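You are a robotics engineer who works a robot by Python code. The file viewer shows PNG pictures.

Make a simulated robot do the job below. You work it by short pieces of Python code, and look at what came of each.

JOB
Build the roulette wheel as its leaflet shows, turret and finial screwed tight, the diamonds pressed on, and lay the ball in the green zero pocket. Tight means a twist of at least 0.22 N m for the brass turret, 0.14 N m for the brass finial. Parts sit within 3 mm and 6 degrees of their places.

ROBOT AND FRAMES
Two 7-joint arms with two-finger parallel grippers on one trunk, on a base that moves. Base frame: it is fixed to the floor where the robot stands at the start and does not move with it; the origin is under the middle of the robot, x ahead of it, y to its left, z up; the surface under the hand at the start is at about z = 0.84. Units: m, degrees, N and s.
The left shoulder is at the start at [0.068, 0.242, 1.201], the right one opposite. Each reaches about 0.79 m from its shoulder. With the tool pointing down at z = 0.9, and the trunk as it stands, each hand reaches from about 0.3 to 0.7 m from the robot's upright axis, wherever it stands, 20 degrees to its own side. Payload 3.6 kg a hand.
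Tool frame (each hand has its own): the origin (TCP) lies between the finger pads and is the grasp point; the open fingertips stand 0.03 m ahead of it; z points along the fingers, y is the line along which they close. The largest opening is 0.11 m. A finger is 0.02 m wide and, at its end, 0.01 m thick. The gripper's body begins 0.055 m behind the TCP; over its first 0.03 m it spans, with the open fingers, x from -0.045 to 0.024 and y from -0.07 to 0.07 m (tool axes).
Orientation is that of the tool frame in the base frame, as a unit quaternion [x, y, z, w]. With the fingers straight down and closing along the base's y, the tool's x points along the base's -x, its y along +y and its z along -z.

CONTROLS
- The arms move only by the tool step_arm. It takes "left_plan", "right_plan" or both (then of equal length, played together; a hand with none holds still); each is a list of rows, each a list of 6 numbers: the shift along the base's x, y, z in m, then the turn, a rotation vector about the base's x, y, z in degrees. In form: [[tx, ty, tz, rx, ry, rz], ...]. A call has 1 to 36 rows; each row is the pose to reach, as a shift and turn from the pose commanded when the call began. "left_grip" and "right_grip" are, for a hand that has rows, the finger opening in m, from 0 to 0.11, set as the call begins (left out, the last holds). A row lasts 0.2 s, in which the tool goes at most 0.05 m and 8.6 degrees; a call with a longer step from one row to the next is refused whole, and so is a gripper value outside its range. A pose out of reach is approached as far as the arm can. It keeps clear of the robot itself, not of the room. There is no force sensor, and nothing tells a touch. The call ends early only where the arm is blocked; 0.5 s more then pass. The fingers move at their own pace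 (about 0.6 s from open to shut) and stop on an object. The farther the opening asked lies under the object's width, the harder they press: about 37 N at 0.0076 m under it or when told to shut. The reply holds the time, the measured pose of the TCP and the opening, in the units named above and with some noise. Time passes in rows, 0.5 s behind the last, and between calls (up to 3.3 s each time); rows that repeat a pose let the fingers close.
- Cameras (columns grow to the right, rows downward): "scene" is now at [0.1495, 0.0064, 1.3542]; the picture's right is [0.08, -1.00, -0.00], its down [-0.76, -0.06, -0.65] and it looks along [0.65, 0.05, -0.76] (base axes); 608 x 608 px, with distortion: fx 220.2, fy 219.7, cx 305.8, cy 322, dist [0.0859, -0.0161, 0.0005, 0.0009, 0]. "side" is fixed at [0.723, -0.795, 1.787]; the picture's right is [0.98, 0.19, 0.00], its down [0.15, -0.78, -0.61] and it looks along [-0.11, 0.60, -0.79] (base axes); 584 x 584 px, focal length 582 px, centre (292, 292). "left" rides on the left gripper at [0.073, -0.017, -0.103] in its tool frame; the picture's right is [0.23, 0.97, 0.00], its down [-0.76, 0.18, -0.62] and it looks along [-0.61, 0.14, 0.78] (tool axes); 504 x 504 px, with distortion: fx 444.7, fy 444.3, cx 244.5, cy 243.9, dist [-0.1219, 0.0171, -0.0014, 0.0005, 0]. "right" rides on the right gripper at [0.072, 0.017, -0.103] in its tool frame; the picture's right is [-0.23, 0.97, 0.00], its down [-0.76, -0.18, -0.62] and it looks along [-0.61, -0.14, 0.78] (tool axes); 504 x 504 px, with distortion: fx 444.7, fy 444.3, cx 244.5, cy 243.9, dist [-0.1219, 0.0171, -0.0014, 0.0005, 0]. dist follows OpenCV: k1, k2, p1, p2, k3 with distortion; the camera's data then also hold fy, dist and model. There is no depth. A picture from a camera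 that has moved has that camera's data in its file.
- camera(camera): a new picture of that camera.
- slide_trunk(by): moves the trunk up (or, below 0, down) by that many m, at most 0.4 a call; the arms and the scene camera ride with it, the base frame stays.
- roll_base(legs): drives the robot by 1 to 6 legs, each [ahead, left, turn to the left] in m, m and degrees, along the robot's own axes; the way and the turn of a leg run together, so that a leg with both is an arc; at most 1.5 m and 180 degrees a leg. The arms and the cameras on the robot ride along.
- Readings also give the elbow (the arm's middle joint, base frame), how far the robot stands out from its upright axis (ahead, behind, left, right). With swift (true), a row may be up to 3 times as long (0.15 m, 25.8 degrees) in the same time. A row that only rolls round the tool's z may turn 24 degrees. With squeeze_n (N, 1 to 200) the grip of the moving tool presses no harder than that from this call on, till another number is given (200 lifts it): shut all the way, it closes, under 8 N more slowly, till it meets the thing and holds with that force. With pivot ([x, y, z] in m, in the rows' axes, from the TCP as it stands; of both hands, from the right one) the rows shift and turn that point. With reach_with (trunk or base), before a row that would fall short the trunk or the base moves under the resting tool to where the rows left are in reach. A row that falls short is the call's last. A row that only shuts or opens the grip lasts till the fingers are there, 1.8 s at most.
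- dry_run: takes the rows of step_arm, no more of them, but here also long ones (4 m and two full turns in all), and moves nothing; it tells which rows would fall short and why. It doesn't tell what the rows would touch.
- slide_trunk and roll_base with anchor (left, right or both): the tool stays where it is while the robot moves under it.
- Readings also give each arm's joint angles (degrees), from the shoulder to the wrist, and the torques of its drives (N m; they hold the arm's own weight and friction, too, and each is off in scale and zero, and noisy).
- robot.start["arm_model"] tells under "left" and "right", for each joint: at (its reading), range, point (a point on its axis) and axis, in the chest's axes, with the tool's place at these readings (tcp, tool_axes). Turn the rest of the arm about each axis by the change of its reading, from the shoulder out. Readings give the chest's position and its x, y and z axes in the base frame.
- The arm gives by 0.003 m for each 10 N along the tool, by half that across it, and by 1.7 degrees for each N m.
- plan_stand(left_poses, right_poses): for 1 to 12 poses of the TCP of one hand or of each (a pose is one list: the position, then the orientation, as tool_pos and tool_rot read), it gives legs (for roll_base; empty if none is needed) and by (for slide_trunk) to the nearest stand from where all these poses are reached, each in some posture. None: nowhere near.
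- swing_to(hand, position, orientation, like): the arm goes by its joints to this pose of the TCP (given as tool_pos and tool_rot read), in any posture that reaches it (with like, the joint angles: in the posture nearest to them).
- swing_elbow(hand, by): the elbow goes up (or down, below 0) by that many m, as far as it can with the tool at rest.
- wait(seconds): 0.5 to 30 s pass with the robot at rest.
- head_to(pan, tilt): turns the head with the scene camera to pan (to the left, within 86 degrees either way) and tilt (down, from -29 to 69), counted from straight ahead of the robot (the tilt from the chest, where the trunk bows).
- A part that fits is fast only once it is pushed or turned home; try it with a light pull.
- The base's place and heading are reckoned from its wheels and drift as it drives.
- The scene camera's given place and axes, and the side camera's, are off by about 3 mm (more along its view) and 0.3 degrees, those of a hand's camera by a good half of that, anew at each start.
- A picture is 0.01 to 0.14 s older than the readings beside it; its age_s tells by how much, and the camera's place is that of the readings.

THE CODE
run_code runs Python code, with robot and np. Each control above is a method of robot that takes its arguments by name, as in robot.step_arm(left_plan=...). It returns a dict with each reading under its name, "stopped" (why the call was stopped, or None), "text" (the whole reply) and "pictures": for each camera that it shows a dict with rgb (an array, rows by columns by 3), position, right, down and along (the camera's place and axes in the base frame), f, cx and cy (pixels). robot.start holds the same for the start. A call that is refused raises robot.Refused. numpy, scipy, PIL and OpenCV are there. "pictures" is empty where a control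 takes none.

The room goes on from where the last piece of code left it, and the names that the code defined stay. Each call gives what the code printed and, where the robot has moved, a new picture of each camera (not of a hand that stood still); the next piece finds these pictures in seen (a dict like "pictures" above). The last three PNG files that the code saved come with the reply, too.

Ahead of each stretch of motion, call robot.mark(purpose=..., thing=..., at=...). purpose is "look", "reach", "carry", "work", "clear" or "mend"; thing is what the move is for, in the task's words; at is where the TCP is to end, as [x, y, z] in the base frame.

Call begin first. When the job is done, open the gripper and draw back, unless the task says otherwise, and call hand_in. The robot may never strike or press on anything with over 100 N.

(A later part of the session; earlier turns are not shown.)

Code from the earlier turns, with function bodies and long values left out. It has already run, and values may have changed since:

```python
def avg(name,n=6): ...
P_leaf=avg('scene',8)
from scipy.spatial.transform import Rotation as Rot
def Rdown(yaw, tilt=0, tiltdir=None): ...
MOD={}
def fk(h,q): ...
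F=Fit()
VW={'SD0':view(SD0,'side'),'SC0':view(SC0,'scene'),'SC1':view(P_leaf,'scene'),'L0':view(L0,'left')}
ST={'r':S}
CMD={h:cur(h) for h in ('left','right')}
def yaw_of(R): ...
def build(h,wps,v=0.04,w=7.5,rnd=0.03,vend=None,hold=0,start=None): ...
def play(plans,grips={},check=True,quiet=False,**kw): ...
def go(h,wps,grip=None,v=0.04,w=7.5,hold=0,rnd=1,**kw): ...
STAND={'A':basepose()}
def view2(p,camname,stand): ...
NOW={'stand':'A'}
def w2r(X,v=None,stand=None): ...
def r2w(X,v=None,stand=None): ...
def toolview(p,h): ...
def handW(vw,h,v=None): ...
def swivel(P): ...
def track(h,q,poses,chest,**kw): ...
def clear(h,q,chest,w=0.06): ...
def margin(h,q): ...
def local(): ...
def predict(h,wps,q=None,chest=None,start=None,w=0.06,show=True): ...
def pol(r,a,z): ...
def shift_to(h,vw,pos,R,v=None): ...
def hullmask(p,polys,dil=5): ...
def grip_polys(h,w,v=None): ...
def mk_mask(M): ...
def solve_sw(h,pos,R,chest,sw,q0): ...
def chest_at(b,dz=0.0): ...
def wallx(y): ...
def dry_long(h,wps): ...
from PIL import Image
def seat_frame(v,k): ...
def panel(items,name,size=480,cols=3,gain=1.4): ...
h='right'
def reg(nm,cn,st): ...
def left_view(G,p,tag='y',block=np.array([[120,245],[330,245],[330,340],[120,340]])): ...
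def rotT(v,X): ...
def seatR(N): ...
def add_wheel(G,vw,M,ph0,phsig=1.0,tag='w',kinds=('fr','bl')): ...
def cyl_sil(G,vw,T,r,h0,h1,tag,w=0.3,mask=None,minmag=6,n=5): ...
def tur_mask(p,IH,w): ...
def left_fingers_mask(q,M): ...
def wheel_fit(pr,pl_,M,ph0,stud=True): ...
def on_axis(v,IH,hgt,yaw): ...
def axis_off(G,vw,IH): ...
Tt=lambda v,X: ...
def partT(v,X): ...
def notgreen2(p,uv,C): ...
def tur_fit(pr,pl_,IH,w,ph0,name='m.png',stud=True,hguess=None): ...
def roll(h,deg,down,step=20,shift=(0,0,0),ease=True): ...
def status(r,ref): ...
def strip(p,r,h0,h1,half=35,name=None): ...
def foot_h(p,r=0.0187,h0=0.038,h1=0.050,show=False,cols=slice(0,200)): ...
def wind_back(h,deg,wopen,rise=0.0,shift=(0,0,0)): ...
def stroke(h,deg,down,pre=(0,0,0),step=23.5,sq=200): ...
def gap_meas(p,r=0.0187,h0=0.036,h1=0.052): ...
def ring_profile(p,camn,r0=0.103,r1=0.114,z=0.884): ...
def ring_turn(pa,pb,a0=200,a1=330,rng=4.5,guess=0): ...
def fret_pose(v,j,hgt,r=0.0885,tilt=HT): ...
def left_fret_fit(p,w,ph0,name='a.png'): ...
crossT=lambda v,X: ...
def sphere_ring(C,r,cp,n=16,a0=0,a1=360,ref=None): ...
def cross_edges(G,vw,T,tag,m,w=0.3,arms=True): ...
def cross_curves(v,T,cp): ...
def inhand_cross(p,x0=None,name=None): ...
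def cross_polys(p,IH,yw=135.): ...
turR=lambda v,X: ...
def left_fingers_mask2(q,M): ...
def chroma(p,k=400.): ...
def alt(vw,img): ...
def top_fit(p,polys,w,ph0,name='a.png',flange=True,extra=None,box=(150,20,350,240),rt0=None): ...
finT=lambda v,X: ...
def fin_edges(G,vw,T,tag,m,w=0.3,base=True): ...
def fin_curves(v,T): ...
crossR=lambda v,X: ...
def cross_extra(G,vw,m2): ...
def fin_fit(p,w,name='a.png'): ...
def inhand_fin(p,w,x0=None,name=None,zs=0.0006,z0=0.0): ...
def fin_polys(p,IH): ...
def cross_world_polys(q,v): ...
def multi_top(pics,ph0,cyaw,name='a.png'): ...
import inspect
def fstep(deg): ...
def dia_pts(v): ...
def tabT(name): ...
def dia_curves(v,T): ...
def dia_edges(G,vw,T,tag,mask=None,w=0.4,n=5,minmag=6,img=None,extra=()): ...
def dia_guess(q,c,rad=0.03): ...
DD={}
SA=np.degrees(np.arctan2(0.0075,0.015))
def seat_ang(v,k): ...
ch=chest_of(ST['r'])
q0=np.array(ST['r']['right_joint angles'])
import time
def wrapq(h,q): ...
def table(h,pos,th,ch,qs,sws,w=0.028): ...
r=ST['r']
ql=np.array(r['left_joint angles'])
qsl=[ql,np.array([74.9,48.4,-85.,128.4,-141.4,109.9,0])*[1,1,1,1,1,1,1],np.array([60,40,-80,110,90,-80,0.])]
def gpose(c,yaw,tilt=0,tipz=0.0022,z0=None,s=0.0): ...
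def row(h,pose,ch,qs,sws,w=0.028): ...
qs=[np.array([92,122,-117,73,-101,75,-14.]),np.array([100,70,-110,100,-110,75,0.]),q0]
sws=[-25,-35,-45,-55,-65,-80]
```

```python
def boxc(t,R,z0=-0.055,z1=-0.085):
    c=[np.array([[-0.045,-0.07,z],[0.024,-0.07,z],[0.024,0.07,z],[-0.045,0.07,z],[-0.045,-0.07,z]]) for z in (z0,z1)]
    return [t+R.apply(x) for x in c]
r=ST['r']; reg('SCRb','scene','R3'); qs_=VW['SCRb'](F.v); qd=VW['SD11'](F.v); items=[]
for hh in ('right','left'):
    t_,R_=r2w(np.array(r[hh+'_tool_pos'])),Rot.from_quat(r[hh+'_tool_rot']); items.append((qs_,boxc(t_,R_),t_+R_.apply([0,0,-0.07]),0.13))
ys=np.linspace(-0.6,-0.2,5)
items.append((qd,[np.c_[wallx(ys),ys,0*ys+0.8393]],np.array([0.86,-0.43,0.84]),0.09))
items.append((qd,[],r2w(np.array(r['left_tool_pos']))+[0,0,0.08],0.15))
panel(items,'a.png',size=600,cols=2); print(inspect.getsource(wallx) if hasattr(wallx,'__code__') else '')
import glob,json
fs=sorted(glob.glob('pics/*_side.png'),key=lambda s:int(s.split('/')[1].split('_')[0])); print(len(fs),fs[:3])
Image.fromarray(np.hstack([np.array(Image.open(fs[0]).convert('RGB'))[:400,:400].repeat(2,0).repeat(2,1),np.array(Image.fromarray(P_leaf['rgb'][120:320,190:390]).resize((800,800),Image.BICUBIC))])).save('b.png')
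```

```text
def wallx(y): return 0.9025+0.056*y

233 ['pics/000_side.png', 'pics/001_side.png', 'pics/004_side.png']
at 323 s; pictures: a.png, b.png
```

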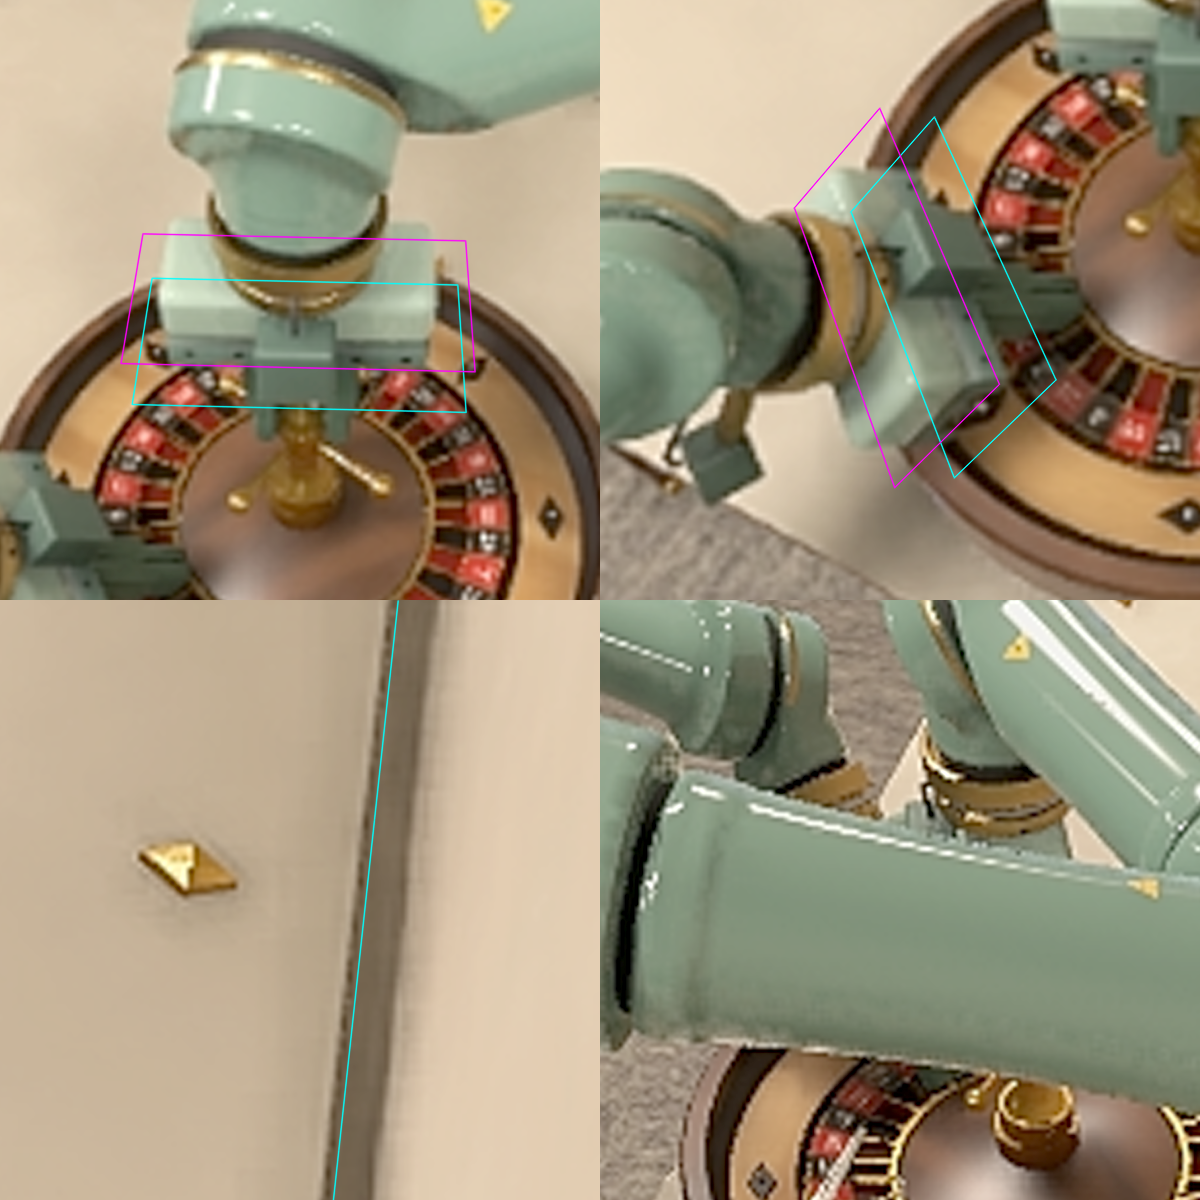

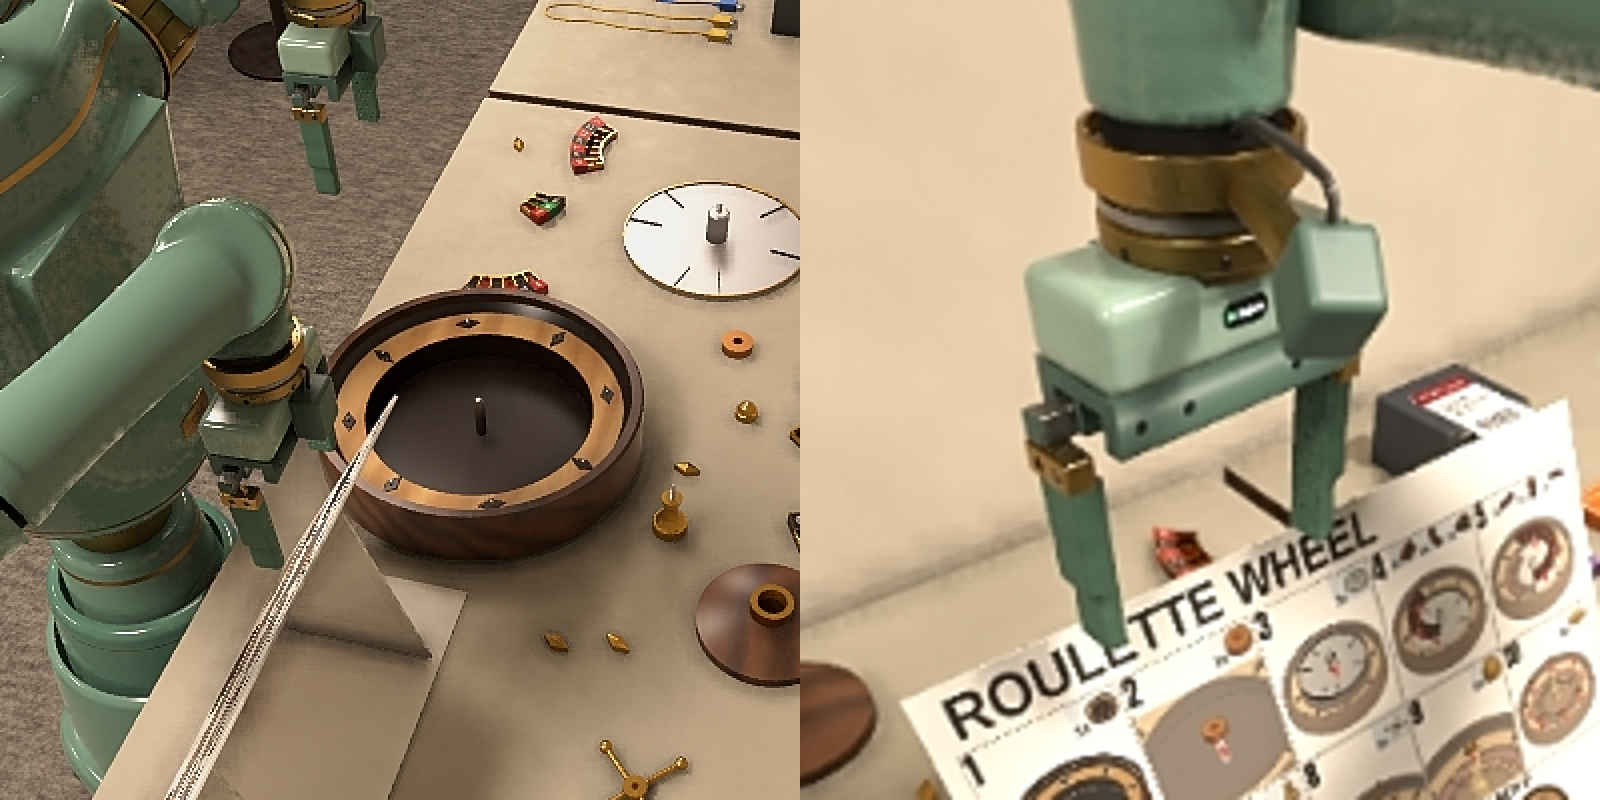

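```python
Bc=np.r_[F.v['B'],0]
def segdist(a,b,c):
    a,b,c=[np.array(x[:2],float) for x in (a,b,c)]; t=np.clip((c-a)@(b-a)/max((b-a)@(b-a),1e-12),0,1); return np.linalg.norm(a+(b-a)*t-c),t
def route(p0,y0,t0,p1,y1,t1,zup=0.972,lift=0.0,extra=None):
    """waypoints from p0 to p1 (TCP); yaw y0->y1 unwrapped, tilt t0->t1"""
    p0=np.array(p0,float); p1=np.array(p1,float); pts=[]; a=np.r_[p0[:2],max(zup,p0[2])]; b=np.r_[p1[:2],max(zup,p1[2])]
    ina=np.linalg.norm(p0[:2]-Bc[:2])<0.2; inb=np.linalg.norm(p1[:2]-Bc[:2])<0.2; mid=[]
    if extra is not None: mid=[np.array(e,float) for e in extra]
    elif (p0[1]<-0.25 and inb) or (p1[1]<-0.25 and ina):
        far=p0 if p0[1]<-0.25 else p1
        if far[0]<0.66: mid=[np.array([0.635,-0.36,0.985]),np.array([0.63,-0.09,0.985])][::1 if far is p0 else -1]
    chain=[a]+mid+[b]; out=[a]
    for u,w_ in zip(chain[:-1],chain[1:]):
        d,t=segdist(u,w_,Bc)
        if d<0.1:
            L=np.linalg.norm(w_[:2]-u[:2]); hw=np.sqrt(max(0.095**2-d*d,0))/L
            for tt in (t-hw,t+hw): out.append(np.r_[(u+(w_-u)*np.clip(tt,0.08,0.92))[:2],1.022 if d>0.045 else 1.045])
        out.append(w_)
    if not ina and p0[2]<0.93: out[0]=np.r_[p0[:2]+(out[1][:2]-p0[:2])*0.06,0.935 if np.linalg.norm(p0[:2]-Bc[:2])>0.3 else 0.955]
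    if not inb and p1[2]<0.93: out[-1]=np.r_[p1[:2]+(out[-2][:2]-p1[:2])*0.08,0.935 if np.linalg.norm(p1[:2]-Bc[:2])>0.3 else 0.955]
    out=np.array(out); s=np.r_[0,np.cumsum(np.linalg.norm(np.diff(out,axis=0),axis=1))]; s/=s[-1]; wps=[]
    for i in range(len(out)):
        if i:
            n=int(abs(y1-y0)*(s[i]-s[i-1])//100)+1
            for k in range(1,n):
                f=s[i-1]+(s[i]-s[i-1])*k/n; y=y0+(y1-y0)*f; wps.append((out[i-1]+(out[i]-out[i-1])*k/n,Rdown(y,t0+(t1-t0)*f,y)))
        y=y0+(y1-y0)*s[i]; wps.append((out[i],Rdown(y,t0+(t1-t0)*s[i],y)))
    return wps+[(p1,Rdown(y1,t1,y1))]
def simleg(h,q,start,wps,ch,w=0.028):
    o=track(h,q,build(h,wps,v=0.05,w=14,rnd=0,start=start),ch); cl=[clear(h,x[0],ch,w) for x in o[::2]+o[-1:]]
    return o[-1][0],min(c[0] for c in cl),min(c[2] for c in cl),min(margin(h,x[0]) for x in o),max(x[1] for x in o)
TILT={4:[0],5:[0],6:[12],7:[0,12],8:[12,20]}
def near(y,y0): return [y+360*n for n in (-2,-1,0,1,2) if abs(y+360*n-y0)<230]
def pen(cl,wl,mg,e): return 20*max(0,0.06-cl)*1000*0.5+(1000 if cl<0.03 else 0)+(1000 if wl<0.004 else 0)+6*max(0,12-mg[0])+(1000 if e>0.003 else 0)
def beam(order,seats,st0,width=8):
    B_=[st0]
    for d in order:
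        C=[]
        for cost,q,p,y,t,used,hist in B_:
            for c in (1,-1):
                for fl in (0,180):
                    for y1 in near(DD[d][2]+c*SA+fl,y):
                        for t1 in TILT[d]:
                            g=gpose(w2r(np.r_[DD[d][:2],0]),y1,t1); q1,cl,wl,mg,e=simleg(h,q,(p,Rdown(y,t,y)),route(p,y,t,g[0],y1,t1),ch)
                            C.append((cost+abs(y1-y)*0.3+t1+pen(cl,wl,mg,e),q1,g[0],y1,t1,used,hist+[('d%d'%d,c,round(y1),t1,int(cl*1000),int(mg[0]),int(mg[1]),int(swivel(fk(h,q1)[2])))],c))
        C.sort(key=lambda x:x[0]); C=C[:width]; B_=[]
        for cost,q,p,y,t,used,hist,c in C:
            for k in seats:
                if k in used: continue
                for fl in (0,180):
                    for y1 in near(seat_ang(F.v,k)+c*SA+fl,y):
                        if abs(y1-y)>170: continue
                        inward=abs((y1+180-(F.v['ph'][0]+45*k+180)+180)%360-180)
                        if t>0 and (inward<45 or (k%2==0 and inward>90)): continue
                        g=gpose(w2r(seat_frame(F.v,k)[0]),y1,t,z0=0.8904); q1,cl,wl,mg,e=simleg(h,q,(p,Rdown(y,t,y)),route(p,y,t,g[0],y1,t),ch)
                        B_.append((cost+abs(y1-y)*0.3+pen(cl,wl,mg,e),q1,g[0],y1,t,used+(k,),hist+[('k%d'%k,round(y1),int(cl*1000),int(mg[0]),int(mg[1]),int(swivel(fk(h,q1)[2])))]))
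        B_.sort(key=lambda x:x[0]); B_=B_[:width]
    return B_
t0=time.time()
st0=(0,q0,CMD[h][0]+[0,0,0.035],yaw_of(CMD[h][1]),0,(),[])
B1=beam([4],(7,0,1,2,3),st0,6); print(time.time()-t0)
for b in B1: print(round(b[0]),b[6])
```

```text
3.8927628993988037
39 [('d4', 1, -185, 0, 78, 7, 4, -61), ('k7', -179, 84, 21, 4, -86)]
49 [('d4', 1, -185, 0, 78, 7, 4, -61), ('k0', -224, 69, 24, 4, -94)]
55 [('d4', -1, -238, 0, 65, 7, 4, -61), ('k7', -232, 80, 21, 4, -89)]
62 [('d4', -1, -58, 0, 70, 7, 4, -61), ('k7', -52, 94, 21, 4, -81)]
66 [('d4', 1, -185, 0, 78, 7, 4, -61), ('k1', -89, 71, 22, 4, -90)]
72 [('d4', -1, -58, 0, 70, 7, 4, -61), ('k0', -97, 82, 24, 4, -87)]
at 323 s; pictures: none, as the robot has not moved
```

```python
t0=time.time()
B2=beam([4,5],(7,0,1,2,3),st0,6); print(time.time()-t0)
for b in B2: print(round(b[0]),b[6])
```

```text
12.358128547668457
62 [('d4', 1, -185, 0, 78, 7, 4, -61), ('k0', -224, 69, 24, 4, -94), ('d5', -1, -231, 0, 70, 11, 4, -57), ('k7', -232, 79, 10, 4, -89)]
64 [('d4', 1, -185, 0, 78, 7, 4, -61), ('k7', -179, 84, 21, 4, -86), ('d5', 1, -178, 0, 93, 10, 4, -57), ('k0', -224, 68, 11, 4, -95)]
74 [('d4', 1, -185, 0, 78, 7, 4, -61), ('k0', -224, 69, 24, 4, -94), ('d5', 1, -178, 0, 81, 11, 4, -57), ('k7', -179, 84, 10, 4, -86)]
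88 [('d4', -1, -58, 0, 70, 7, 4, -61), ('k7', -52, 94, 21, 4, -81), ('d5', -1, -51, 0, 79, 10, 4, -59), ('k0', -97, 83, 11, 4, -86)]
88 [('d4', 1, -185, 0, 78, 7, 4, -61), ('k7', -179, 84, 21, 4, -86), ('d5', 1, -178, 0, 93, 10, 4, -57), ('k1', -89, 65, 9, 4, -94)]
91 [('d4', 1, -185, 0, 78, 7, 4, -61), ('k7', -179, 84, 21, 4, -86), ('d5', 1, -178, 0, 93, 10, 4, -57), ('k0', -44, 80, 11, 4, -88)]
at 323 s; pictures: none, as the robot has not moved
```

```python
t0=time.time()
for order in ([6],[7],[8]):
    B3=beam(order,(7,0,1,2,3),B2[0],5); print(order,time.time()-t0)
    for b in B3: print(round(b[0]),b[6][4:])
```

```text
[6] 4.616596221923828
395 [('d6', -1, -33, 12, 89, 16, 7, -31), ('k1', -142, 37, 19, 5, -110)]
1875 [('d6', -1, -33, 12, 89, 16, 7, -31), ('k2', -187, -6, 6, 5, -124)]
2573 [('d6', -1, -33, 12, 89, 16, 7, -31), ('k3', -52, 23, 0, 4, -107)]
3266 [('d6', 1, -340, 12, 89, 5, 3, -17), ('k2', -314, -44, 0, 3, -135)]
3317 [('d6', 1, -340, 12, 89, 5, 3, -17), ('k1', -449, -46, 0, 1, -146)]
[7] 9.29482913017273
373 [('d7', 1, -129, 12, 89, 7, 3, -29), ('k3', 1, 47, 0, 5, -98)]
457 [('d7', 1, -309, 0, 75, 7, 3, -43), ('k1', -269, 32, 2, 7, -110)]
479 [('d7', 1, -129, 12, 89, 7, 3, -29), ('k1', -89, 32, 2, 5, -112)]
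1211 [('d7', -1, -362, 0, 74, 5, 7, -44), ('k2', -367, 76, 0, 1, -58)]
1252 [('d7', -1, -362, 0, 74, 5, 7, -44), ('k1', -502, 80, 0, 2, -18)]
[8] 13.373227834701538
359 [('d8', -1, -149, 20, 86, 7, 3, -23), ('k1', -142, 37, 19, 5, -112)]
375 [('d8', 1, -96, 12, 64, 6, 3, -20), ('k3', 1, 47, 0, 5, -98)]
394 [('d8', 1, -96, 20, 57, 9, 3, -16), ('k1', -89, 44, 0, 5, -110)]
399 [('d8', -1, -149, 12, 81, 6, 3, -29), ('k1', -142, 33, 16, 5, -112)]
404 [('d8', -1, -149, 20, 86, 7, 3, -23), ('k3', -52, 43, 0, 5, -104)]
at 323 s; pictures: none, as the robot has not moved
```

```python
t0=time.time(); RES={}
for order in ([4,5,6,7,8],[4,6,7,8,5]):
    RES[tuple(order)]=B3=beam(order,(7,0,1,2,3),st0,10); print(order,time.time()-t0)
    for b in B3[:3]: print(round(b[0]),b[6])
```

```text
[4, 5, 6, 7, 8] 66.11540746688843
606 [('d4', 1, -185, 0, 78, 7, 4, -61), ('k0', -44, 83, 24, 4, -86), ('d5', -1, -51, 0, 79, 11, 4, -58), ('k7', -52, 91, 10, 4, -82), ('d6', -1, -33, 12, 101, 7, 3, -30), ('k1', -142, 63, 24, 3, -95), ('d7', 1, -129, 0, 60, 10, 3, -52), ('k2', -134, 38, 11, 2, -104), ('d8', 1, -96, 20, 56, 6, 3, -33), ('k3', 1, 66, 0, 5, -91)]
732 [('d4', 1, -185, 0, 78, 7, 4, -61), ('k0', -44, 83, 24, 4, -86), ('d5', -1, -51, 0, 79, 11, 4, -58), ('k7', -52, 91, 10, 4, -82), ('d6', -1, -33, 12, 101, 7, 3, -30), ('k1', -142, 63, 24, 3, -95), ('d7', 1, -129, 0, 60, 10, 3, -52), ('k2', -134, 38, 11, 2, -104), ('d8', 1, -96, 12, 55, 6, 3, -34), ('k3', 1, 47, 0, 5, -98)]
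766 [('d4', 1, -185, 0, 78, 7, 4, -61), ('k0', -44, 83, 24, 4, -86), ('d5', -1, -51, 0, 79, 11, 4, -58), ('k7', -52, 91, 10, 4, -82), ('d6', -1, -33, 12, 101, 7, 3, -30), ('k1', -142, 63, 24, 3, -95), ('d7', 1, -129, 0, 60, 10, 3, -52), ('k2', -134, 38, 11, 2, -104), ('d8', -1, -149, 20, 56, 6, 3, -28), ('k3', -52, 43, 0, 5, -104)]
[4, 6, 7, 8, 5] 142.51388716697693
2264 [('d4', -1, -58, 0, 70, 7, 4, -61), ('k7', -52, 94, 21, 4, -81), ('d6', -1, -33, 12, 102, 4, 3, -30), ('k1', -142, 66, 22, 3, -93), ('d7', -1, -182, 0, 61, 10, 3, -51), ('k0', -97, 65, 12, 2, -97), ('d8', 1, -96, 20, 57, 6, 3, -28), ('k3', 1, 66, 0, 5, -91), ('d5', 1, -178, 0, 41, 0, 4, -52), ('k2', -134, 11, 0, 5, -116)]
2331 [('d4', 1, -185, 0, 78, 7, 4, -61), ('k0', -44, 83, 24, 4, -86), ('d6', -1, -33, 12, 96, 5, 3, -30), ('k1', -142, 65, 23, 3, -94), ('d7', 1, -129, 12, 78, 8, 3, -47), ('k7', -179, 90, 18, 2, -83), ('d8', -1, -149, 12, 64, 8, 3, -43), ('k3', -52, 38, 5, 5, -103), ('d5', 1, -178, 0, 49, 0, 4, -52), ('k2', -134, 11, 0, 5, -116)]
2872 [('d4', 1, -185, 0, 78, 7, 4, -61), ('k0', -44, 83, 24, 4, -86), ('d6', -1, -33, 12, 96, 5, 3, -30), ('k1', -142, 65, 23, 3, -94), ('d7', 1, -129, 12, 78, 8, 3, -47), ('k7', -179, 90, 18, 2, -83), ('d8', -1, -149, 12, 64, 8, 3, -43), ('k2', -187, 42, 13, 2, -102), ('d5', 1, -178, 0, 59, 5, 4, -58), ('k3', -179, 29, 0, 4, -102)]
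at 323 s; pictures: none, as the robot has not moved
```

```python
t0=time.time()
for order in ([7,8,6,4,5],[6,8,7,5,4]):
    RES[tuple(order)]=B3=beam(order,(7,0,1,2,3),st0,10); print(order,time.time()-t0)
    for b in B3[:3]: print(round(b[0]),b[6])
```

```text
[7, 8, 6, 4, 5] 76.40997886657715
3383 [('d7', -1, -182, 0, 65, 9, 3, -49), ('k0', -97, 61, 12, 2, -99), ('d8', -1, -149, 20, 74, 7, 3, -24), ('k7', -232, 90, 20, 3, -81), ('d6', -1, -33, 12, 99, 16, 7, -31), ('k1', -142, 37, 19, 5, -109), ('d4', 1, -5, 0, 54, 20, 5, -61), ('k2', 46, 48, 11, 4, -97), ('d5', 1, -178, 0, 64, 3, 4, -53), ('k3', -179, 10, 0, 4, -111)]
3388 [('d7', -1, -182, 0, 65, 9, 3, -49), ('k0', -97, 61, 12, 2, -99), ('d8', -1, -149, 20, 74, 7, 3, -24), ('k7', -232, 90, 20, 3, -81), ('d6', -1, -33, 12, 99, 16, 7, -31), ('k1', -142, 37, 19, 5, -109), ('d4', 1, -5, 0, 54, 20, 5, -61), ('k2', 46, 48, 11, 4, -97), ('d5', -1, -51, 0, 55, 3, 4, -56), ('k3', -52, 10, 0, 4, -111)]
3452 [('d7', 1, -129, 0, 65, 9, 3, -49), ('k0', -44, 61, 12, 2, -99), ('d8', 1, -96, 12, 64, 6, 3, -25), ('k7', -179, 74, 16, 2, -92), ('d6', -1, -33, 12, 84, 16, 7, -31), ('k1', -142, 33, 16, 5, -112), ('d4', 1, -5, 0, 50, 17, 5, -61), ('k2', 46, 48, 11, 4, -99), ('d5', 1, -178, 0, 64, 3, 4, -52), ('k3', -179, 10, 0, 4, -111)]
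[6, 8, 7, 5, 4] 153.99520921707153
767 [('d6', -1, -33, 12, 83, 7, 4, -30), ('k1', -142, 61, 24, 3, -96), ('d8', -1, -149, 12, 67, 8, 3, -41), ('k7', -232, 93, 13, 2, -80), ('d7', 1, -309, 0, 59, 10, 3, -52), ('k0', -224, 66, 11, 2, -96), ('d5', 1, -178, 0, 78, 11, 4, -57), ('k2', -134, 44, 3, 4, -101), ('d4', -1, -58, 0, 62, 11, 4, -61), ('k3', -52, 39, 1, 4, -96)]
791 [('d6', -1, -33, 12, 83, 7, 4, -30), ('k1', -142, 61, 24, 3, -96), ('d8', -1, -149, 12, 67, 8, 3, -41), ('k7', -232, 93, 13, 2, -80), ('d7', 1, -309, 0, 59, 10, 3, -52), ('k0', -224, 66, 11, 2, -96), ('d5', 1, -178, 0, 78, 11, 4, -57), ('k2', -134, 44, 3, 4, -101), ('d4', 1, -5, 0, 62, 11, 4, -61), ('k3', 1, 38, 1, 4, -91)]
792 [('d6', -1, -33, 12, 83, 7, 4, -30), ('k1', -142, 61, 24, 3, -96), ('d8', -1, -149, 12, 67, 8, 3, -41), ('k7', -232, 93, 13, 2, -80), ('d7', 1, -129, 0, 63, 9, 3, -50), ('k0', -224, 65, 12, 2, -96), ('d5', 1, -178, 0, 77, 11, 4, -57), ('k2', -134, 43, 3, 4, -102), ('d4', -1, -58, 0, 61, 11, 4, -61), ('k3', -52, 39, 1, 4, -97)]
at 323 s; pictures: none, as the robot has not moved
```

```python
_route0=route
def route(p0,y0,t0,p1,y1,t1,zup=0.972,extra=None):
    p0=np.array(p0,float); p1=np.array(p1,float)
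    if extra is None:
        ra,rb=[np.linalg.norm(p[:2]-Bc[:2]) for p in (p0,p1)]; inn,out=(p0,p1) if ra<rb else (p1,p0); ri=min(ra,rb)
        if 0.08<ri<0.2 and out[1]<-0.1:
            a=np.degrees(np.arctan2(*(inn[:2]-Bc[:2])[::-1])); mid=[]
            if out[1]<-0.25 and out[0]<0.66: mid+=[[0.64,-0.36,0.985],[0.645,-0.09,0.985]]
            if 90<a<175: mid+=[Bc+pol(0.14,15,0.975),Bc+pol(0.125,65,0.975)]
            if 130<a<175: mid+=[Bc+pol(0.125,110,0.975)]
            if 45<a<=90 and segdist(mid[-1] if mid else out,inn,Bc)[0]<0.11: mid+=[Bc+pol(0.14,15,0.975)]
            extra=mid if inn is p1 else mid[::-1]
    return _route0(p0,y0,t0,p1,y1,t1,zup,extra=extra)
t0=time.time()
for order in ([4,5,6,7,8],[5,4,6,8,7]):
    RES[tuple(order)]=B3=beam(order,(7,0,1,2,3),st0,10); print(order,time.time()-t0)
    for b in B3[:3]: print(round(b[0]),b[6])
```

```text
[4, 5, 6, 7, 8] 68.09250044822693
691 [('d4', 1, -185, 0, 78, 7, 4, -61), ('k7', -179, 84, 21, 4, -86), ('d5', 1, -178, 0, 93, 10, 4, -57), ('k1', -89, 67, 11, 4, -92), ('d6', -1, -33, 12, 81, 5, 3, -30), ('k3', -52, 54, 13, 5, -96), ('d7', 1, -129, 0, 65, 9, 3, -49), ('k0', -44, 62, 12, 2, -98), ('d8', 1, -96, 12, 64, 6, 3, -27), ('k2', 46, 34, 0, 5, -103)]
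717 [('d4', 1, -185, 0, 78, 7, 4, -61), ('k7', -179, 84, 21, 4, -86), ('d5', 1, -178, 0, 93, 10, 4, -57), ('k1', -89, 67, 11, 4, -92), ('d6', -1, -33, 12, 81, 5, 3, -30), ('k3', -52, 54, 13, 5, -96), ('d7', 1, -129, 0, 65, 9, 3, -49), ('k0', -224, 63, 12, 2, -98), ('d8', 1, -96, 12, 64, 6, 3, -23), ('k2', 46, 34, 0, 5, -103)]
722 [('d4', 1, -185, 0, 78, 7, 4, -61), ('k7', -179, 84, 21, 4, -86), ('d5', 1, -178, 0, 93, 10, 4, -57), ('k1', -89, 67, 11, 4, -92), ('d6', -1, -33, 12, 81, 5, 3, -30), ('k3', -52, 54, 13, 5, -96), ('d7', 1, -129, 12, 71, 8, 3, -47), ('k0', -44, 61, 9, 5, -97), ('d8', 1, -96, 12, 59, 6, 3, -31), ('k2', 46, 34, 0, 5, -103)]
[5, 4, 6, 8, 7] 134.76590299606323
485 [('d5', 1, -178, 0, 55, 2, 4, -57), ('k7', -179, 85, 10, 4, -86), ('d4', 1, -185, 0, 93, 21, 4, -61), ('k1', -89, 69, 23, 4, -91), ('d6', -1, -33, 12, 83, 3, 3, -30), ('k3', -52, 57, 15, 5, -95), ('d8', -1, -149, 20, 73, 8, 3, -46), ('k2', -187, 52, 16, 2, -97), ('d7', 1, -129, 12, 68, 10, 3, -53), ('k0', -44, 67, 14, 5, -93)]
501 [('d5', 1, -178, 0, 55, 2, 4, -57), ('k7', -179, 85, 10, 4, -86), ('d4', 1, -185, 0, 93, 21, 4, -61), ('k1', -89, 69, 23, 4, -91), ('d6', -1, -33, 12, 83, 3, 3, -30), ('k3', -52, 57, 15, 5, -95), ('d8', -1, -149, 20, 73, 8, 3, -46), ('k2', -187, 52, 16, 2, -97), ('d7', -1, -182, 0, 55, 10, 2, -55), ('k0', -97, 70, 10, 2, -94)]
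570 [('d5', 1, -178, 0, 55, 2, 4, -57), ('k7', -179, 85, 10, 4, -86), ('d4', 1, -185, 0, 93, 21, 4, -61), ('k1', -89, 69, 23, 4, -91), ('d6', -1, -33, 12, 83, 3, 3, -30), ('k3', -52, 57, 15, 5, -95), ('d8', -1, -149, 20, 73, 8, 3, -46), ('k2', -187, 52, 16, 2, -97), ('d7', -1, -182, 0, 55, 10, 2, -55), ('k0', -277, 69, 0, 7, -94)]
at 323 s; pictures: none, as the robot has not moved
```

```python
def rebase(pose,b0,b1):
    R=Rot.from_euler('z',b1[2]-b0[2],degrees=True); return R.apply(np.asarray(pose[0])-[b0[0],b0[1],0])+[b1[0],b1[1],0],R*pose[1]
def routeL(p0,y0,p1,y1,mid):
    return _route0(p0,y0,0,p1,y1,0,0.972,extra=mid)
pL,RL=CMD['left']; zl=RL.apply([0,0,1]); b3=STAND['R3']
for bL in [(0.11,0.27,-45),(0.11,0.24,-45),(0.11,0.22,-45),(0.11,0.24,-52),(0.11,0.21,-52),(0.11,0.22,-38)]:
    chL=chest_at(bL,0.075); hov=(np.r_[DD[3][:2],0.98],Rdown(DD[3][2]+SA)); park=rebase(hov,bL,b3)
    wl=[(pL+[0,0,0.013],RL),(pL+[0,0,0.025]-zl*0.05,RL),park]
    q,cl,w_,mg,e=simleg('left',ql,CMD['left'],wl,ch); out=['park %s m%dj%d'%(park[0].round(3),*mg)]; p,y=hov[0],DD[3][2]+SA-360
    for kind,k,y1,mid in [('d',3,DD[3][2]+SA-360,[]),('k',6,seat_ang(F.v,6)+SA-540,[]),('d',1,DD[1][2]+SA-180,[[0.60,0.05,0.975]]),('k',5,seat_ang(F.v,5)+SA-360,[[0.60,0.08,0.975],[0.48,-0.025,0.975]]),('d',2,DD[2][2]+SA-180,[[0.48,-0.025,0.975],[0.57,0.1,0.975],[0.62,0.4,0.975],[0.52,0.63,0.96]]),('k',4,seat_ang(F.v,4)+SA-360,[[0.52,0.63,0.96],[0.62,0.4,0.975],[0.52,0.14,1.04],[0.38,0.07,1.04]])]:
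        g=gpose(DD[k],y1) if kind=='d' else gpose(seat_frame(F.v,k)[0],y1,z0=0.8904)
        q,cl,w_,mg,e=simleg('left',q,(p,Rdown(y)),routeL(p,y,g[0],y1,mid),chL); p,y=g[0],y1
        out.append('%s%d y%d: %d/%d m%dj%d end%dj%d sw%d%s'%(kind,k,y1,cl*1000,w_*1000,*mg,*margin('left',q),swivel(fk('left',q)[2]),'!' if e>0.003 else ''))
    print(bL,'\n   ','\n    '.join(out))
```

```text
(0.11, 0.27, -45) 
    park [0.184 0.495 0.98 ] m33j4
    d3 y-161: 263/122 m58j2 end58j2 sw96
    k6 y-134: 39/128 m36j2 end36j2 sw97
    d1 y-44: 44/29 m28j5 end28j5 sw59
    k5 y-89: 32/38 m29j2 end29j2 sw94
    d2 y-42: 41/235 m0j2 end0j2 sw33!
    k4 y-44: 115/248 m0j2 end32j2 sw120
(0.11, 0.24, -45) 
    park [0.155 0.49  0.98 ] m33j4
    d3 y-161: 263/122 m58j4 end64j2 sw95
    k6 y-134: 39/128 m41j2 end41j2 sw97
    d1 y-44: 44/29 m21j5 end21j5 sw56
    k5 y-89: 32/38 m32j5 end33j2 sw94
    d2 y-42: 41/236 m0j2 end0j2 sw31!
    k4 y-44: 115/246 m0j2 end28j4 sw121
(0.11, 0.22, -45) 
    park [0.135 0.486 0.98 ] m33j4
    d3 y-161: 263/122 m55j4 end63j4 sw94
    k6 y-134: 39/128 m45j2 end45j2 sw97
    d1 y-44: 44/33 m13j5 end13j5 sw51
    k5 y-89: 32/38 m28j5 end36j2 sw91
    d2 y-42: 41/231 m0j2 end0j2 sw30!
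    k4 y-44: 115/247 m0j2 end24j4 sw122
(0.11, 0.24, -52) 
    park [0.084 0.493 0.98 ] m31j4
    d3 y-161: 263/122 m50j4 end59j4 sw91
    k6 y-134: 39/128 m43j4 end50j4 sw96
    d1 y-44: 44/29 m0j5 end0j5 sw33
    k5 y-89: 32/38 m22j5 end42j4 sw96
    d2 y-42: 41/218 m0j2 end0j2 sw28!
    k4 y-44: 79/230 m0j1 end0j1 sw61!
(0.11, 0.21, -52) 
    park [0.055 0.484 0.98 ] m30j4
    d3 y-161: 263/122 m46j4 end54j4 sw89
    k6 y-134: 39/128 m37j4 end43j4 sw96
    d1 y-44: 44/32 m1j5 end1j5 sw40!
    k5 y-89: 32/38 m13j5 end35j4 sw118
    d2 y-42: 41/238 m0j2 end0j2 sw27!
    k4 y-44: 72/234 m0j1 end0j1 sw60!
(0.11, 0.22, -38) 
    park [0.205 0.477 0.98 ] m33j4
    d3 y-161: 263/122 m56j2 end56j2 sw97
    k6 y-134: 39/128 m35j2 end35j2 sw97
    d1 y-44: 44/41 m4j4 end4j4 sw-105!
    k5 y-89: 347/304 m0j1 end0j1 sw53!
    d2 y-42: 233/238 m0j1 end27j4 sw-27!
    k4 y-44: 139/255 m0j1 end0j1 sw63!
at 323 s; pictures: none, as the robot has not moved
```

```python
bL=(0.11,0.27,-45); PARK=rebase((np.r_[DD[3][:2],0.98],Rdown(DD[3][2]+SA)),bL,b3)
p0_,R0_=CMD[h]; y0=yaw_of(R0_)
robot.mark(purpose='clear',thing='finial',at=[float(x) for x in p0_+[0,0,0.04]])
r=play({h:[(p0_,R0_)]+build(h,[(p0_+[0,0,0.04],Rdown(y0))],v=0.02)},{h:0.034},quiet=True)
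print(r['right_gripper_width'],r['right_tool_pos'],r['left_tool_pos'])
y1=DD[4][2]+SA-360; g=gpose(w2r(np.r_[DD[4][:2],0]),y1); hov=g[0]+[0,0,0.024]
wr=[(np.array([0.56,0.02,1.02]),Rdown(y0+(y1-y0)*0.4)),(np.r_[hov[:2]+[-0.004,0.015],0.96],Rdown(y1)),(hov,Rdown(y1),0.025)]
wl=[(pL+[0,0,0.013],RL,0.007),(pL+[0,0,0.03]-zl*0.05,RL,0.025),PARK]
predict(h,wr,w=0.034); predict('left',wl,w=0.004)
print(dry_long(h,wr)); print(dry_long('left',wl))
RR88=avg(h,3)
```

```text
0.0339 [0.4383, 0.0906, 1.0465] [0.3592, 0.1551, 0.9069]
   [0.56 0.02 1.02] q [  74.   72.  -81.  126. -133.  103.   66.] err 0.000 marg 14 j4 sw -91 leaf 0.096 upper wall 0.195 low 0.23
   [ 0.633 -0.141  0.96 ] q [  62.   99.  -88.  122. -123.   73.   65.] err 0.000 marg 17 j4 sw -72 leaf 0.104 upper wall 0.132 low 0.18
   [ 0.637 -0.156  0.896] q [  58.   94.  -96.  115. -124.   60.   70.] err 0.000 marg 24 j4 sw -64 leaf 0.115 upper wall 0.128 low 0.11
   [0.358 0.154 0.92 ] q [ 50.  21. -78. 101.  80. -61.  -7.] err 0.000 marg 43 j4 sw 117 leaf 0.238 hand wall 0.522 low 0.07
   [0.332 0.175 0.974] q [ 55.  27. -76. 111.  87. -66.  -2.] err 0.000 marg 33 j4 sw 113 leaf 0.246 finger wall 0.531 low 0.08
   [0.184 0.495 0.98 ] q [  75.   41.  -80.   81.  108. -103.  -45.] err 0.000 marg 34 j4 sw 97 leaf 0.282 finger wall 0.561 low 0.11
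3 rows: every row is in reach
3 rows: every row is in reach
at 325 s; pictures: scene, right, side
```

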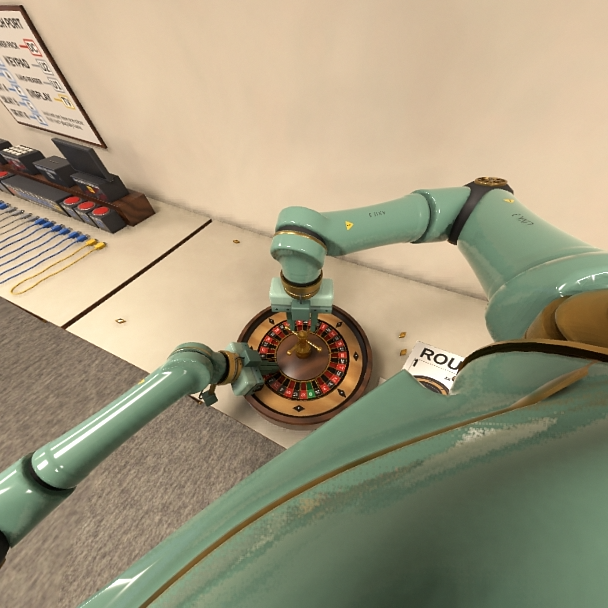

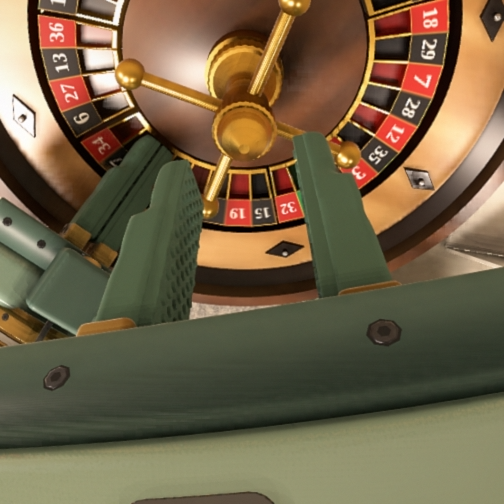

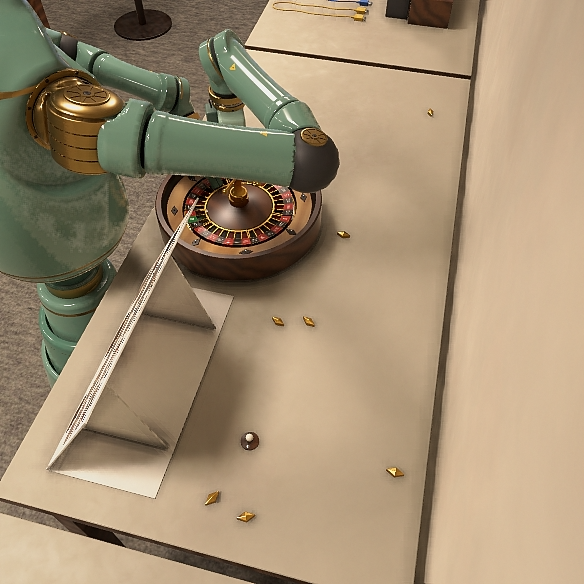

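```python
robot.mark(purpose='reach',thing='diamond',at=[float(x) for x in g[0]])
pl=[CMD['left']]*2+build('left',wl,v=0.04); pr=build(h,wr,v=0.035)
r=play({'left':pl,'right':pr},{'left':0.0036,'right':0.028})
p=avg(h,4); RR89=p; reg('RR89','right','R3')
def pick_fit(p,hh,k,name='a.png',w=0.028,first=True):
    G=local(); vw=view2(p,hh,NOW['stand']); q=vw(G.v); g0=DD[k].copy(); M=hullmask(p,grip_polys(hh,w),2)
    if first:
        gg=dia_guess(q,g0,0.024); 
        if np.linalg.norm(gg[:2]-g0[:2])<0.008: g0[:2]=gg[:2]
    G.par('p',g0,[0.004,0.004,15]); T=tabT('p'); dia_edges(G,vw,T,'d',mk_mask(M)); G.solve((6,3,1.5,1.2),show=False)
    G.obs=[]; dia_edges(G,vw,T,'d',mk_mask(M)); G.solve((1.5,1.2),show=False); G.report()
    print('diamond',k,G.v['p'].round(4),'+-',G.sd['p'].round(4),'moved',((G.v['p']-DD[k])*[1e3,1e3,1]).round(1)); DD[k]=G.v['p'].copy()
    if name: panel([(q,dia_curves(G.v,T),np.r_[DD[k][:2],0.843],0.03)],name,size=600)
    return G,vw
G,vw=pick_fit(p,h,4)
```

```text
left pos [0.1835 0.4949 0.9813] yaw -62.2 z-axis [-0.005 -0.004 -1.   ] w 0.0029 err mm [-0.6  0.1  1.3] 
   q [76.7, 41.3, -80.1, 82.2, 110.0, -104.6, -43.9] tau [14.16, 0.78, 7.2, 1.25, -0.12, -0.06, -0.01] elbow [-0.086, 0.3944, 1.1961]
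right pos [ 0.6359 -0.1545  0.8951] yaw 175.2 z-axis [-0.002  0.002 -1.   ] w 0.028 err mm [-0.9  1.9 -0.4] 
   q [56.1, 95.5, -92.8, 116.0, -123.5, 60.6, 69.7] tau [3.86, 9.01, 5.58, 1.04, -0.13, -0.12, -0.02] elbow [0.5752, -0.3709, 1.2729]
t 328.6 base [0.0958, -0.0886, 54.6] chest [0.1122, -0.0638, 1.2718] stopped: None
 d n45 0.19/+0.17;
diamond 4 [  0.636   -0.1578 148.5298] +- [0.0002 0.0001 0.751 ] moved [ 1.3 -0.5  0.2]
at 329 s; pictures: scene, right, left, side, a.png
```

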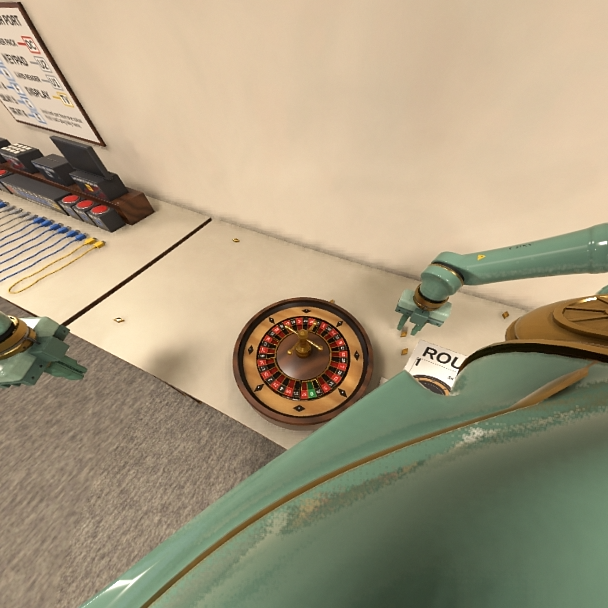

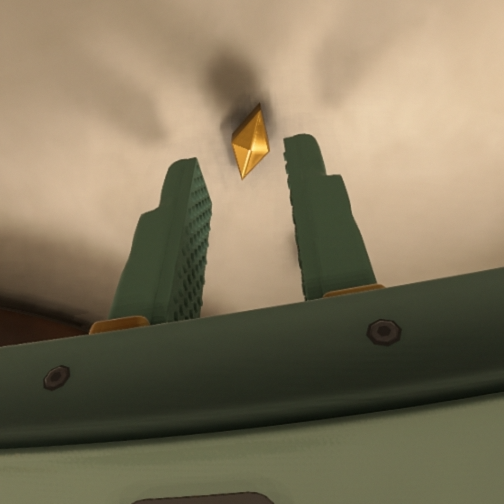

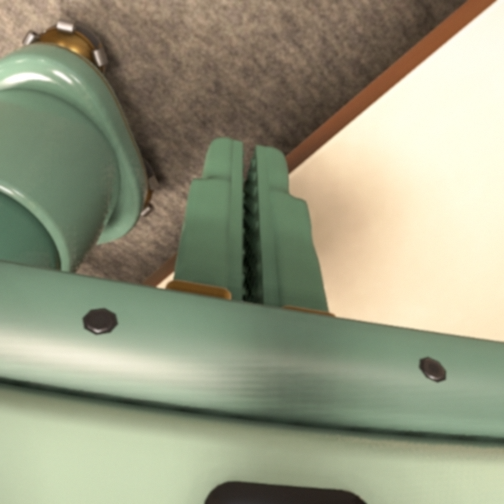

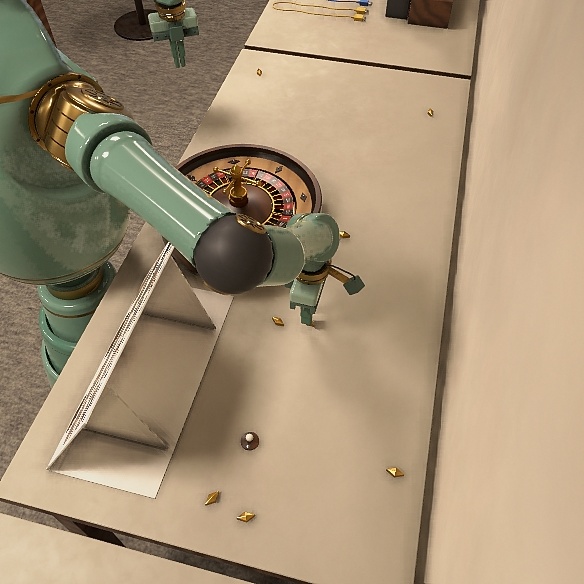

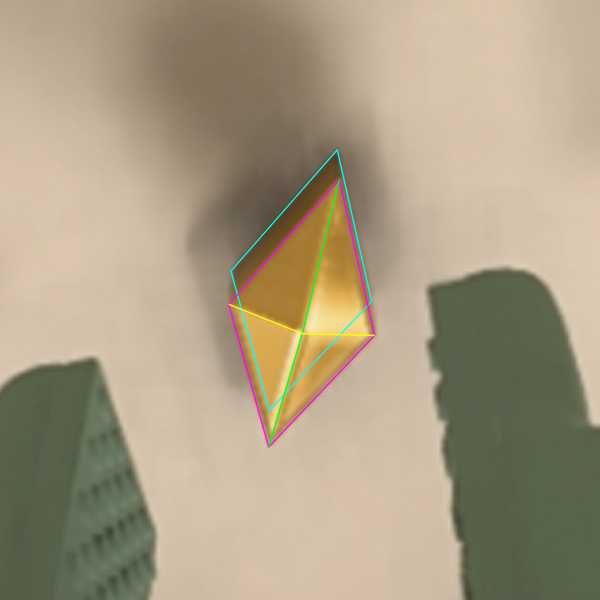

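```python
def rel(vw,hh,G,T):
    t_,R_=handW(vw,hh,G.v); c=T(G.v,np.zeros((1,3)))[0]; tips=t_+R_.apply([[0.0097,0,0.03],[-0.0097,0,0.03]])
    print('diamond foot in tool mm',(R_.inv().apply(c-t_)*1e3).round(2),'tip corners over table',((tips[:,2]-G.v['tab'][0])*1e3).round(2),'yaw %.1f'%yaw_of(R_)); return R_.inv().apply(c-t_),R_
rel(vw,h,G,tabT('p'))
g=gpose(DD[4],DD[4][2]+SA); tg=shift_to(h,vw,*g,G.v); print(tg[0]-CMD[h][0])
r=go(h,[(tg[0]+[0,0,0.008],tg[1],0.014),(tg[0],tg[1],0.006)],grip=0.021)
p=avg(h,4); RR90=p; G,vw=pick_fit(p,h,4,w=0.021,first=False); rel(vw,h,G,tabT('p'))
```

```text
diamond foot in tool mm [ 0.05  1.67 56.48] tip corners over table [26.48 26.49] yaw 174.9
[-0.0001 -0.0016 -0.0243]
right pos [ 0.6372 -0.1574  0.8721] yaw 175.2 z-axis [-0.002  0.002 -1.   ] w 0.0209 err mm [0.6 0.6 0.8] 
   q [54.2, 92.9, -94.5, 113.0, -124.1, 56.5, 71.9] tau [3.72, 9.6, 5.39, 1.08, -0.16, -0.18, 0.0] elbow [0.5816, -0.3608, 1.2621]
t 329.8 base [0.0958, -0.0886, 54.6] chest [0.1123, -0.0639, 1.2718] stopped: None
 d n38 0.24/+0.23;
diamond 4 [  0.634   -0.1561 147.6596] +- [0.0002 0.0001 0.8707] moved [-2.1  1.7 -0.9]
diamond foot in tool mm [-0.07 -1.08 32.82] tip corners over table [2.78 2.86] yaw 174.9
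at 330 s; pictures: scene, right, side, a.png
```

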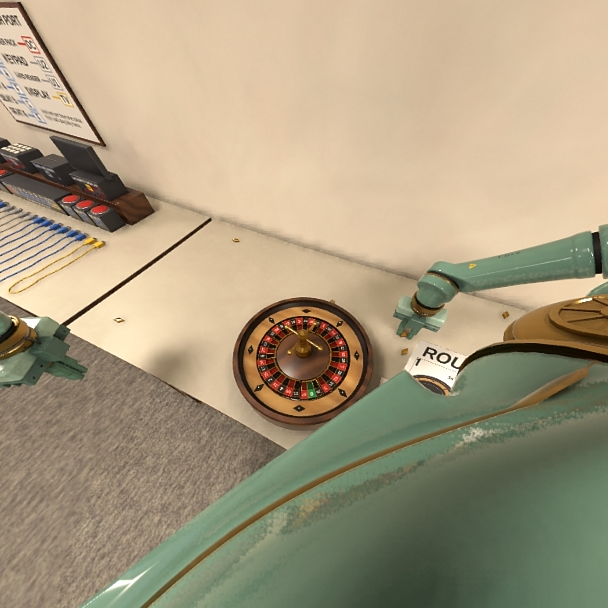

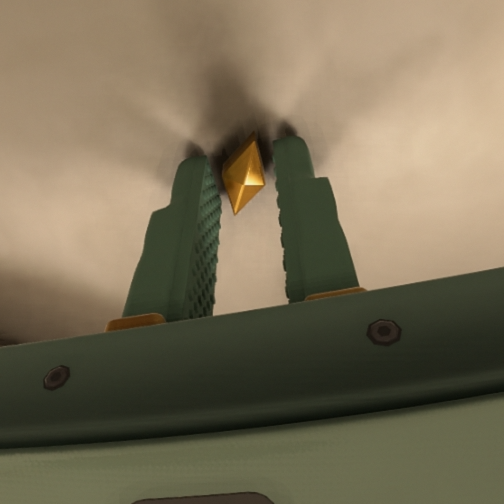

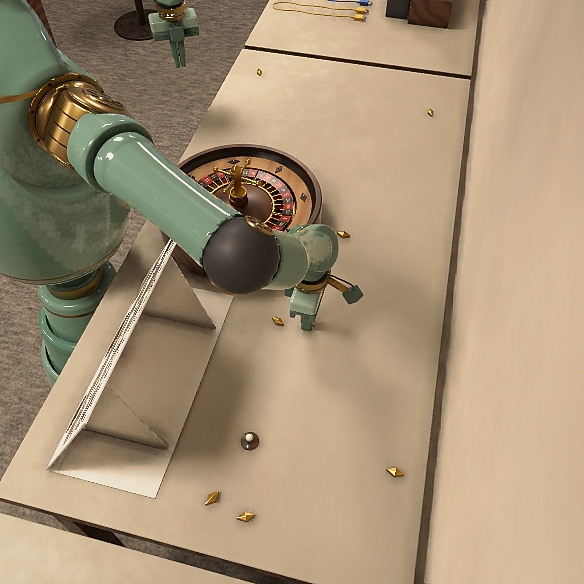

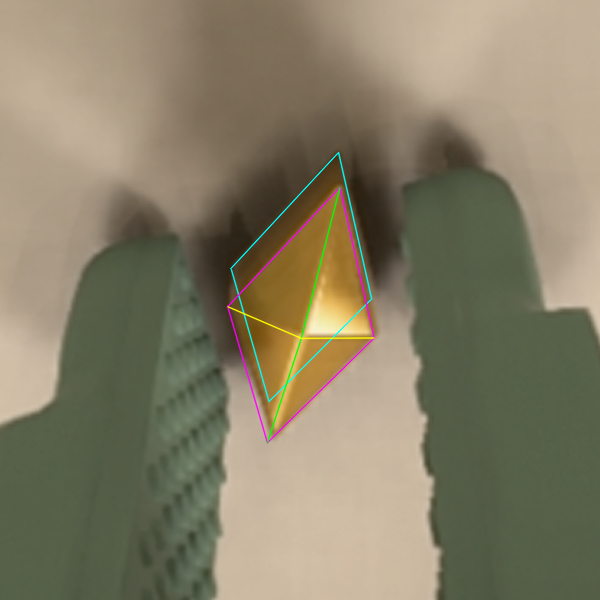

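```python
g=gpose(DD[4],DD[4][2]+SA,tipz=0.0021); tg=shift_to(h,vw,*g,G.v)
r=play({h:[tg]*3},{h:0.0},squeeze_n=200,quiet=True); print(r['right_gripper_width'],r['right_tool_pos']); rg=r
RR91=avg(h,4)
robot.mark(purpose='carry',thing='diamond',at=[float(x) for x in w2r(seat_frame(F.v,7)[0])+[0,0,0.032]])
p0_,R0_=CMD[h]
r=play({h:[(p0_+[0,0,dz],R0_) for dz in (0.003,0.010,0.022,0.036)]}); W=r['right_gripper_width']
p=avg(h,6); RR92=p
panel([(toolview(x,h)(F.v),[],np.array([0,0,0.028]),0.025) for x in (RR91,RR92)],'a.png',size=700)
```

```text
0.0127 [0.6363, -0.1558, 0.8718]
right pos [ 0.6353 -0.1555  0.9062] yaw 174.5 z-axis [-0.002  0.    -1.   ] w 0.0127 err mm [-1.2  1.4 -0.3] 
   q [55.7, 96.9, -90.8, 117.5, -123.1, 62.3, 69.3] tau [3.97, 8.79, 5.94, 1.12, -0.18, -0.04, 0.01] elbow [0.5715, -0.3728, 1.2768]
t 332.4 base [0.0958, -0.0886, 54.6] chest [0.1123, -0.0639, 1.2718] stopped: None
at 332 s; pictures: scene, right, side, a.png
```

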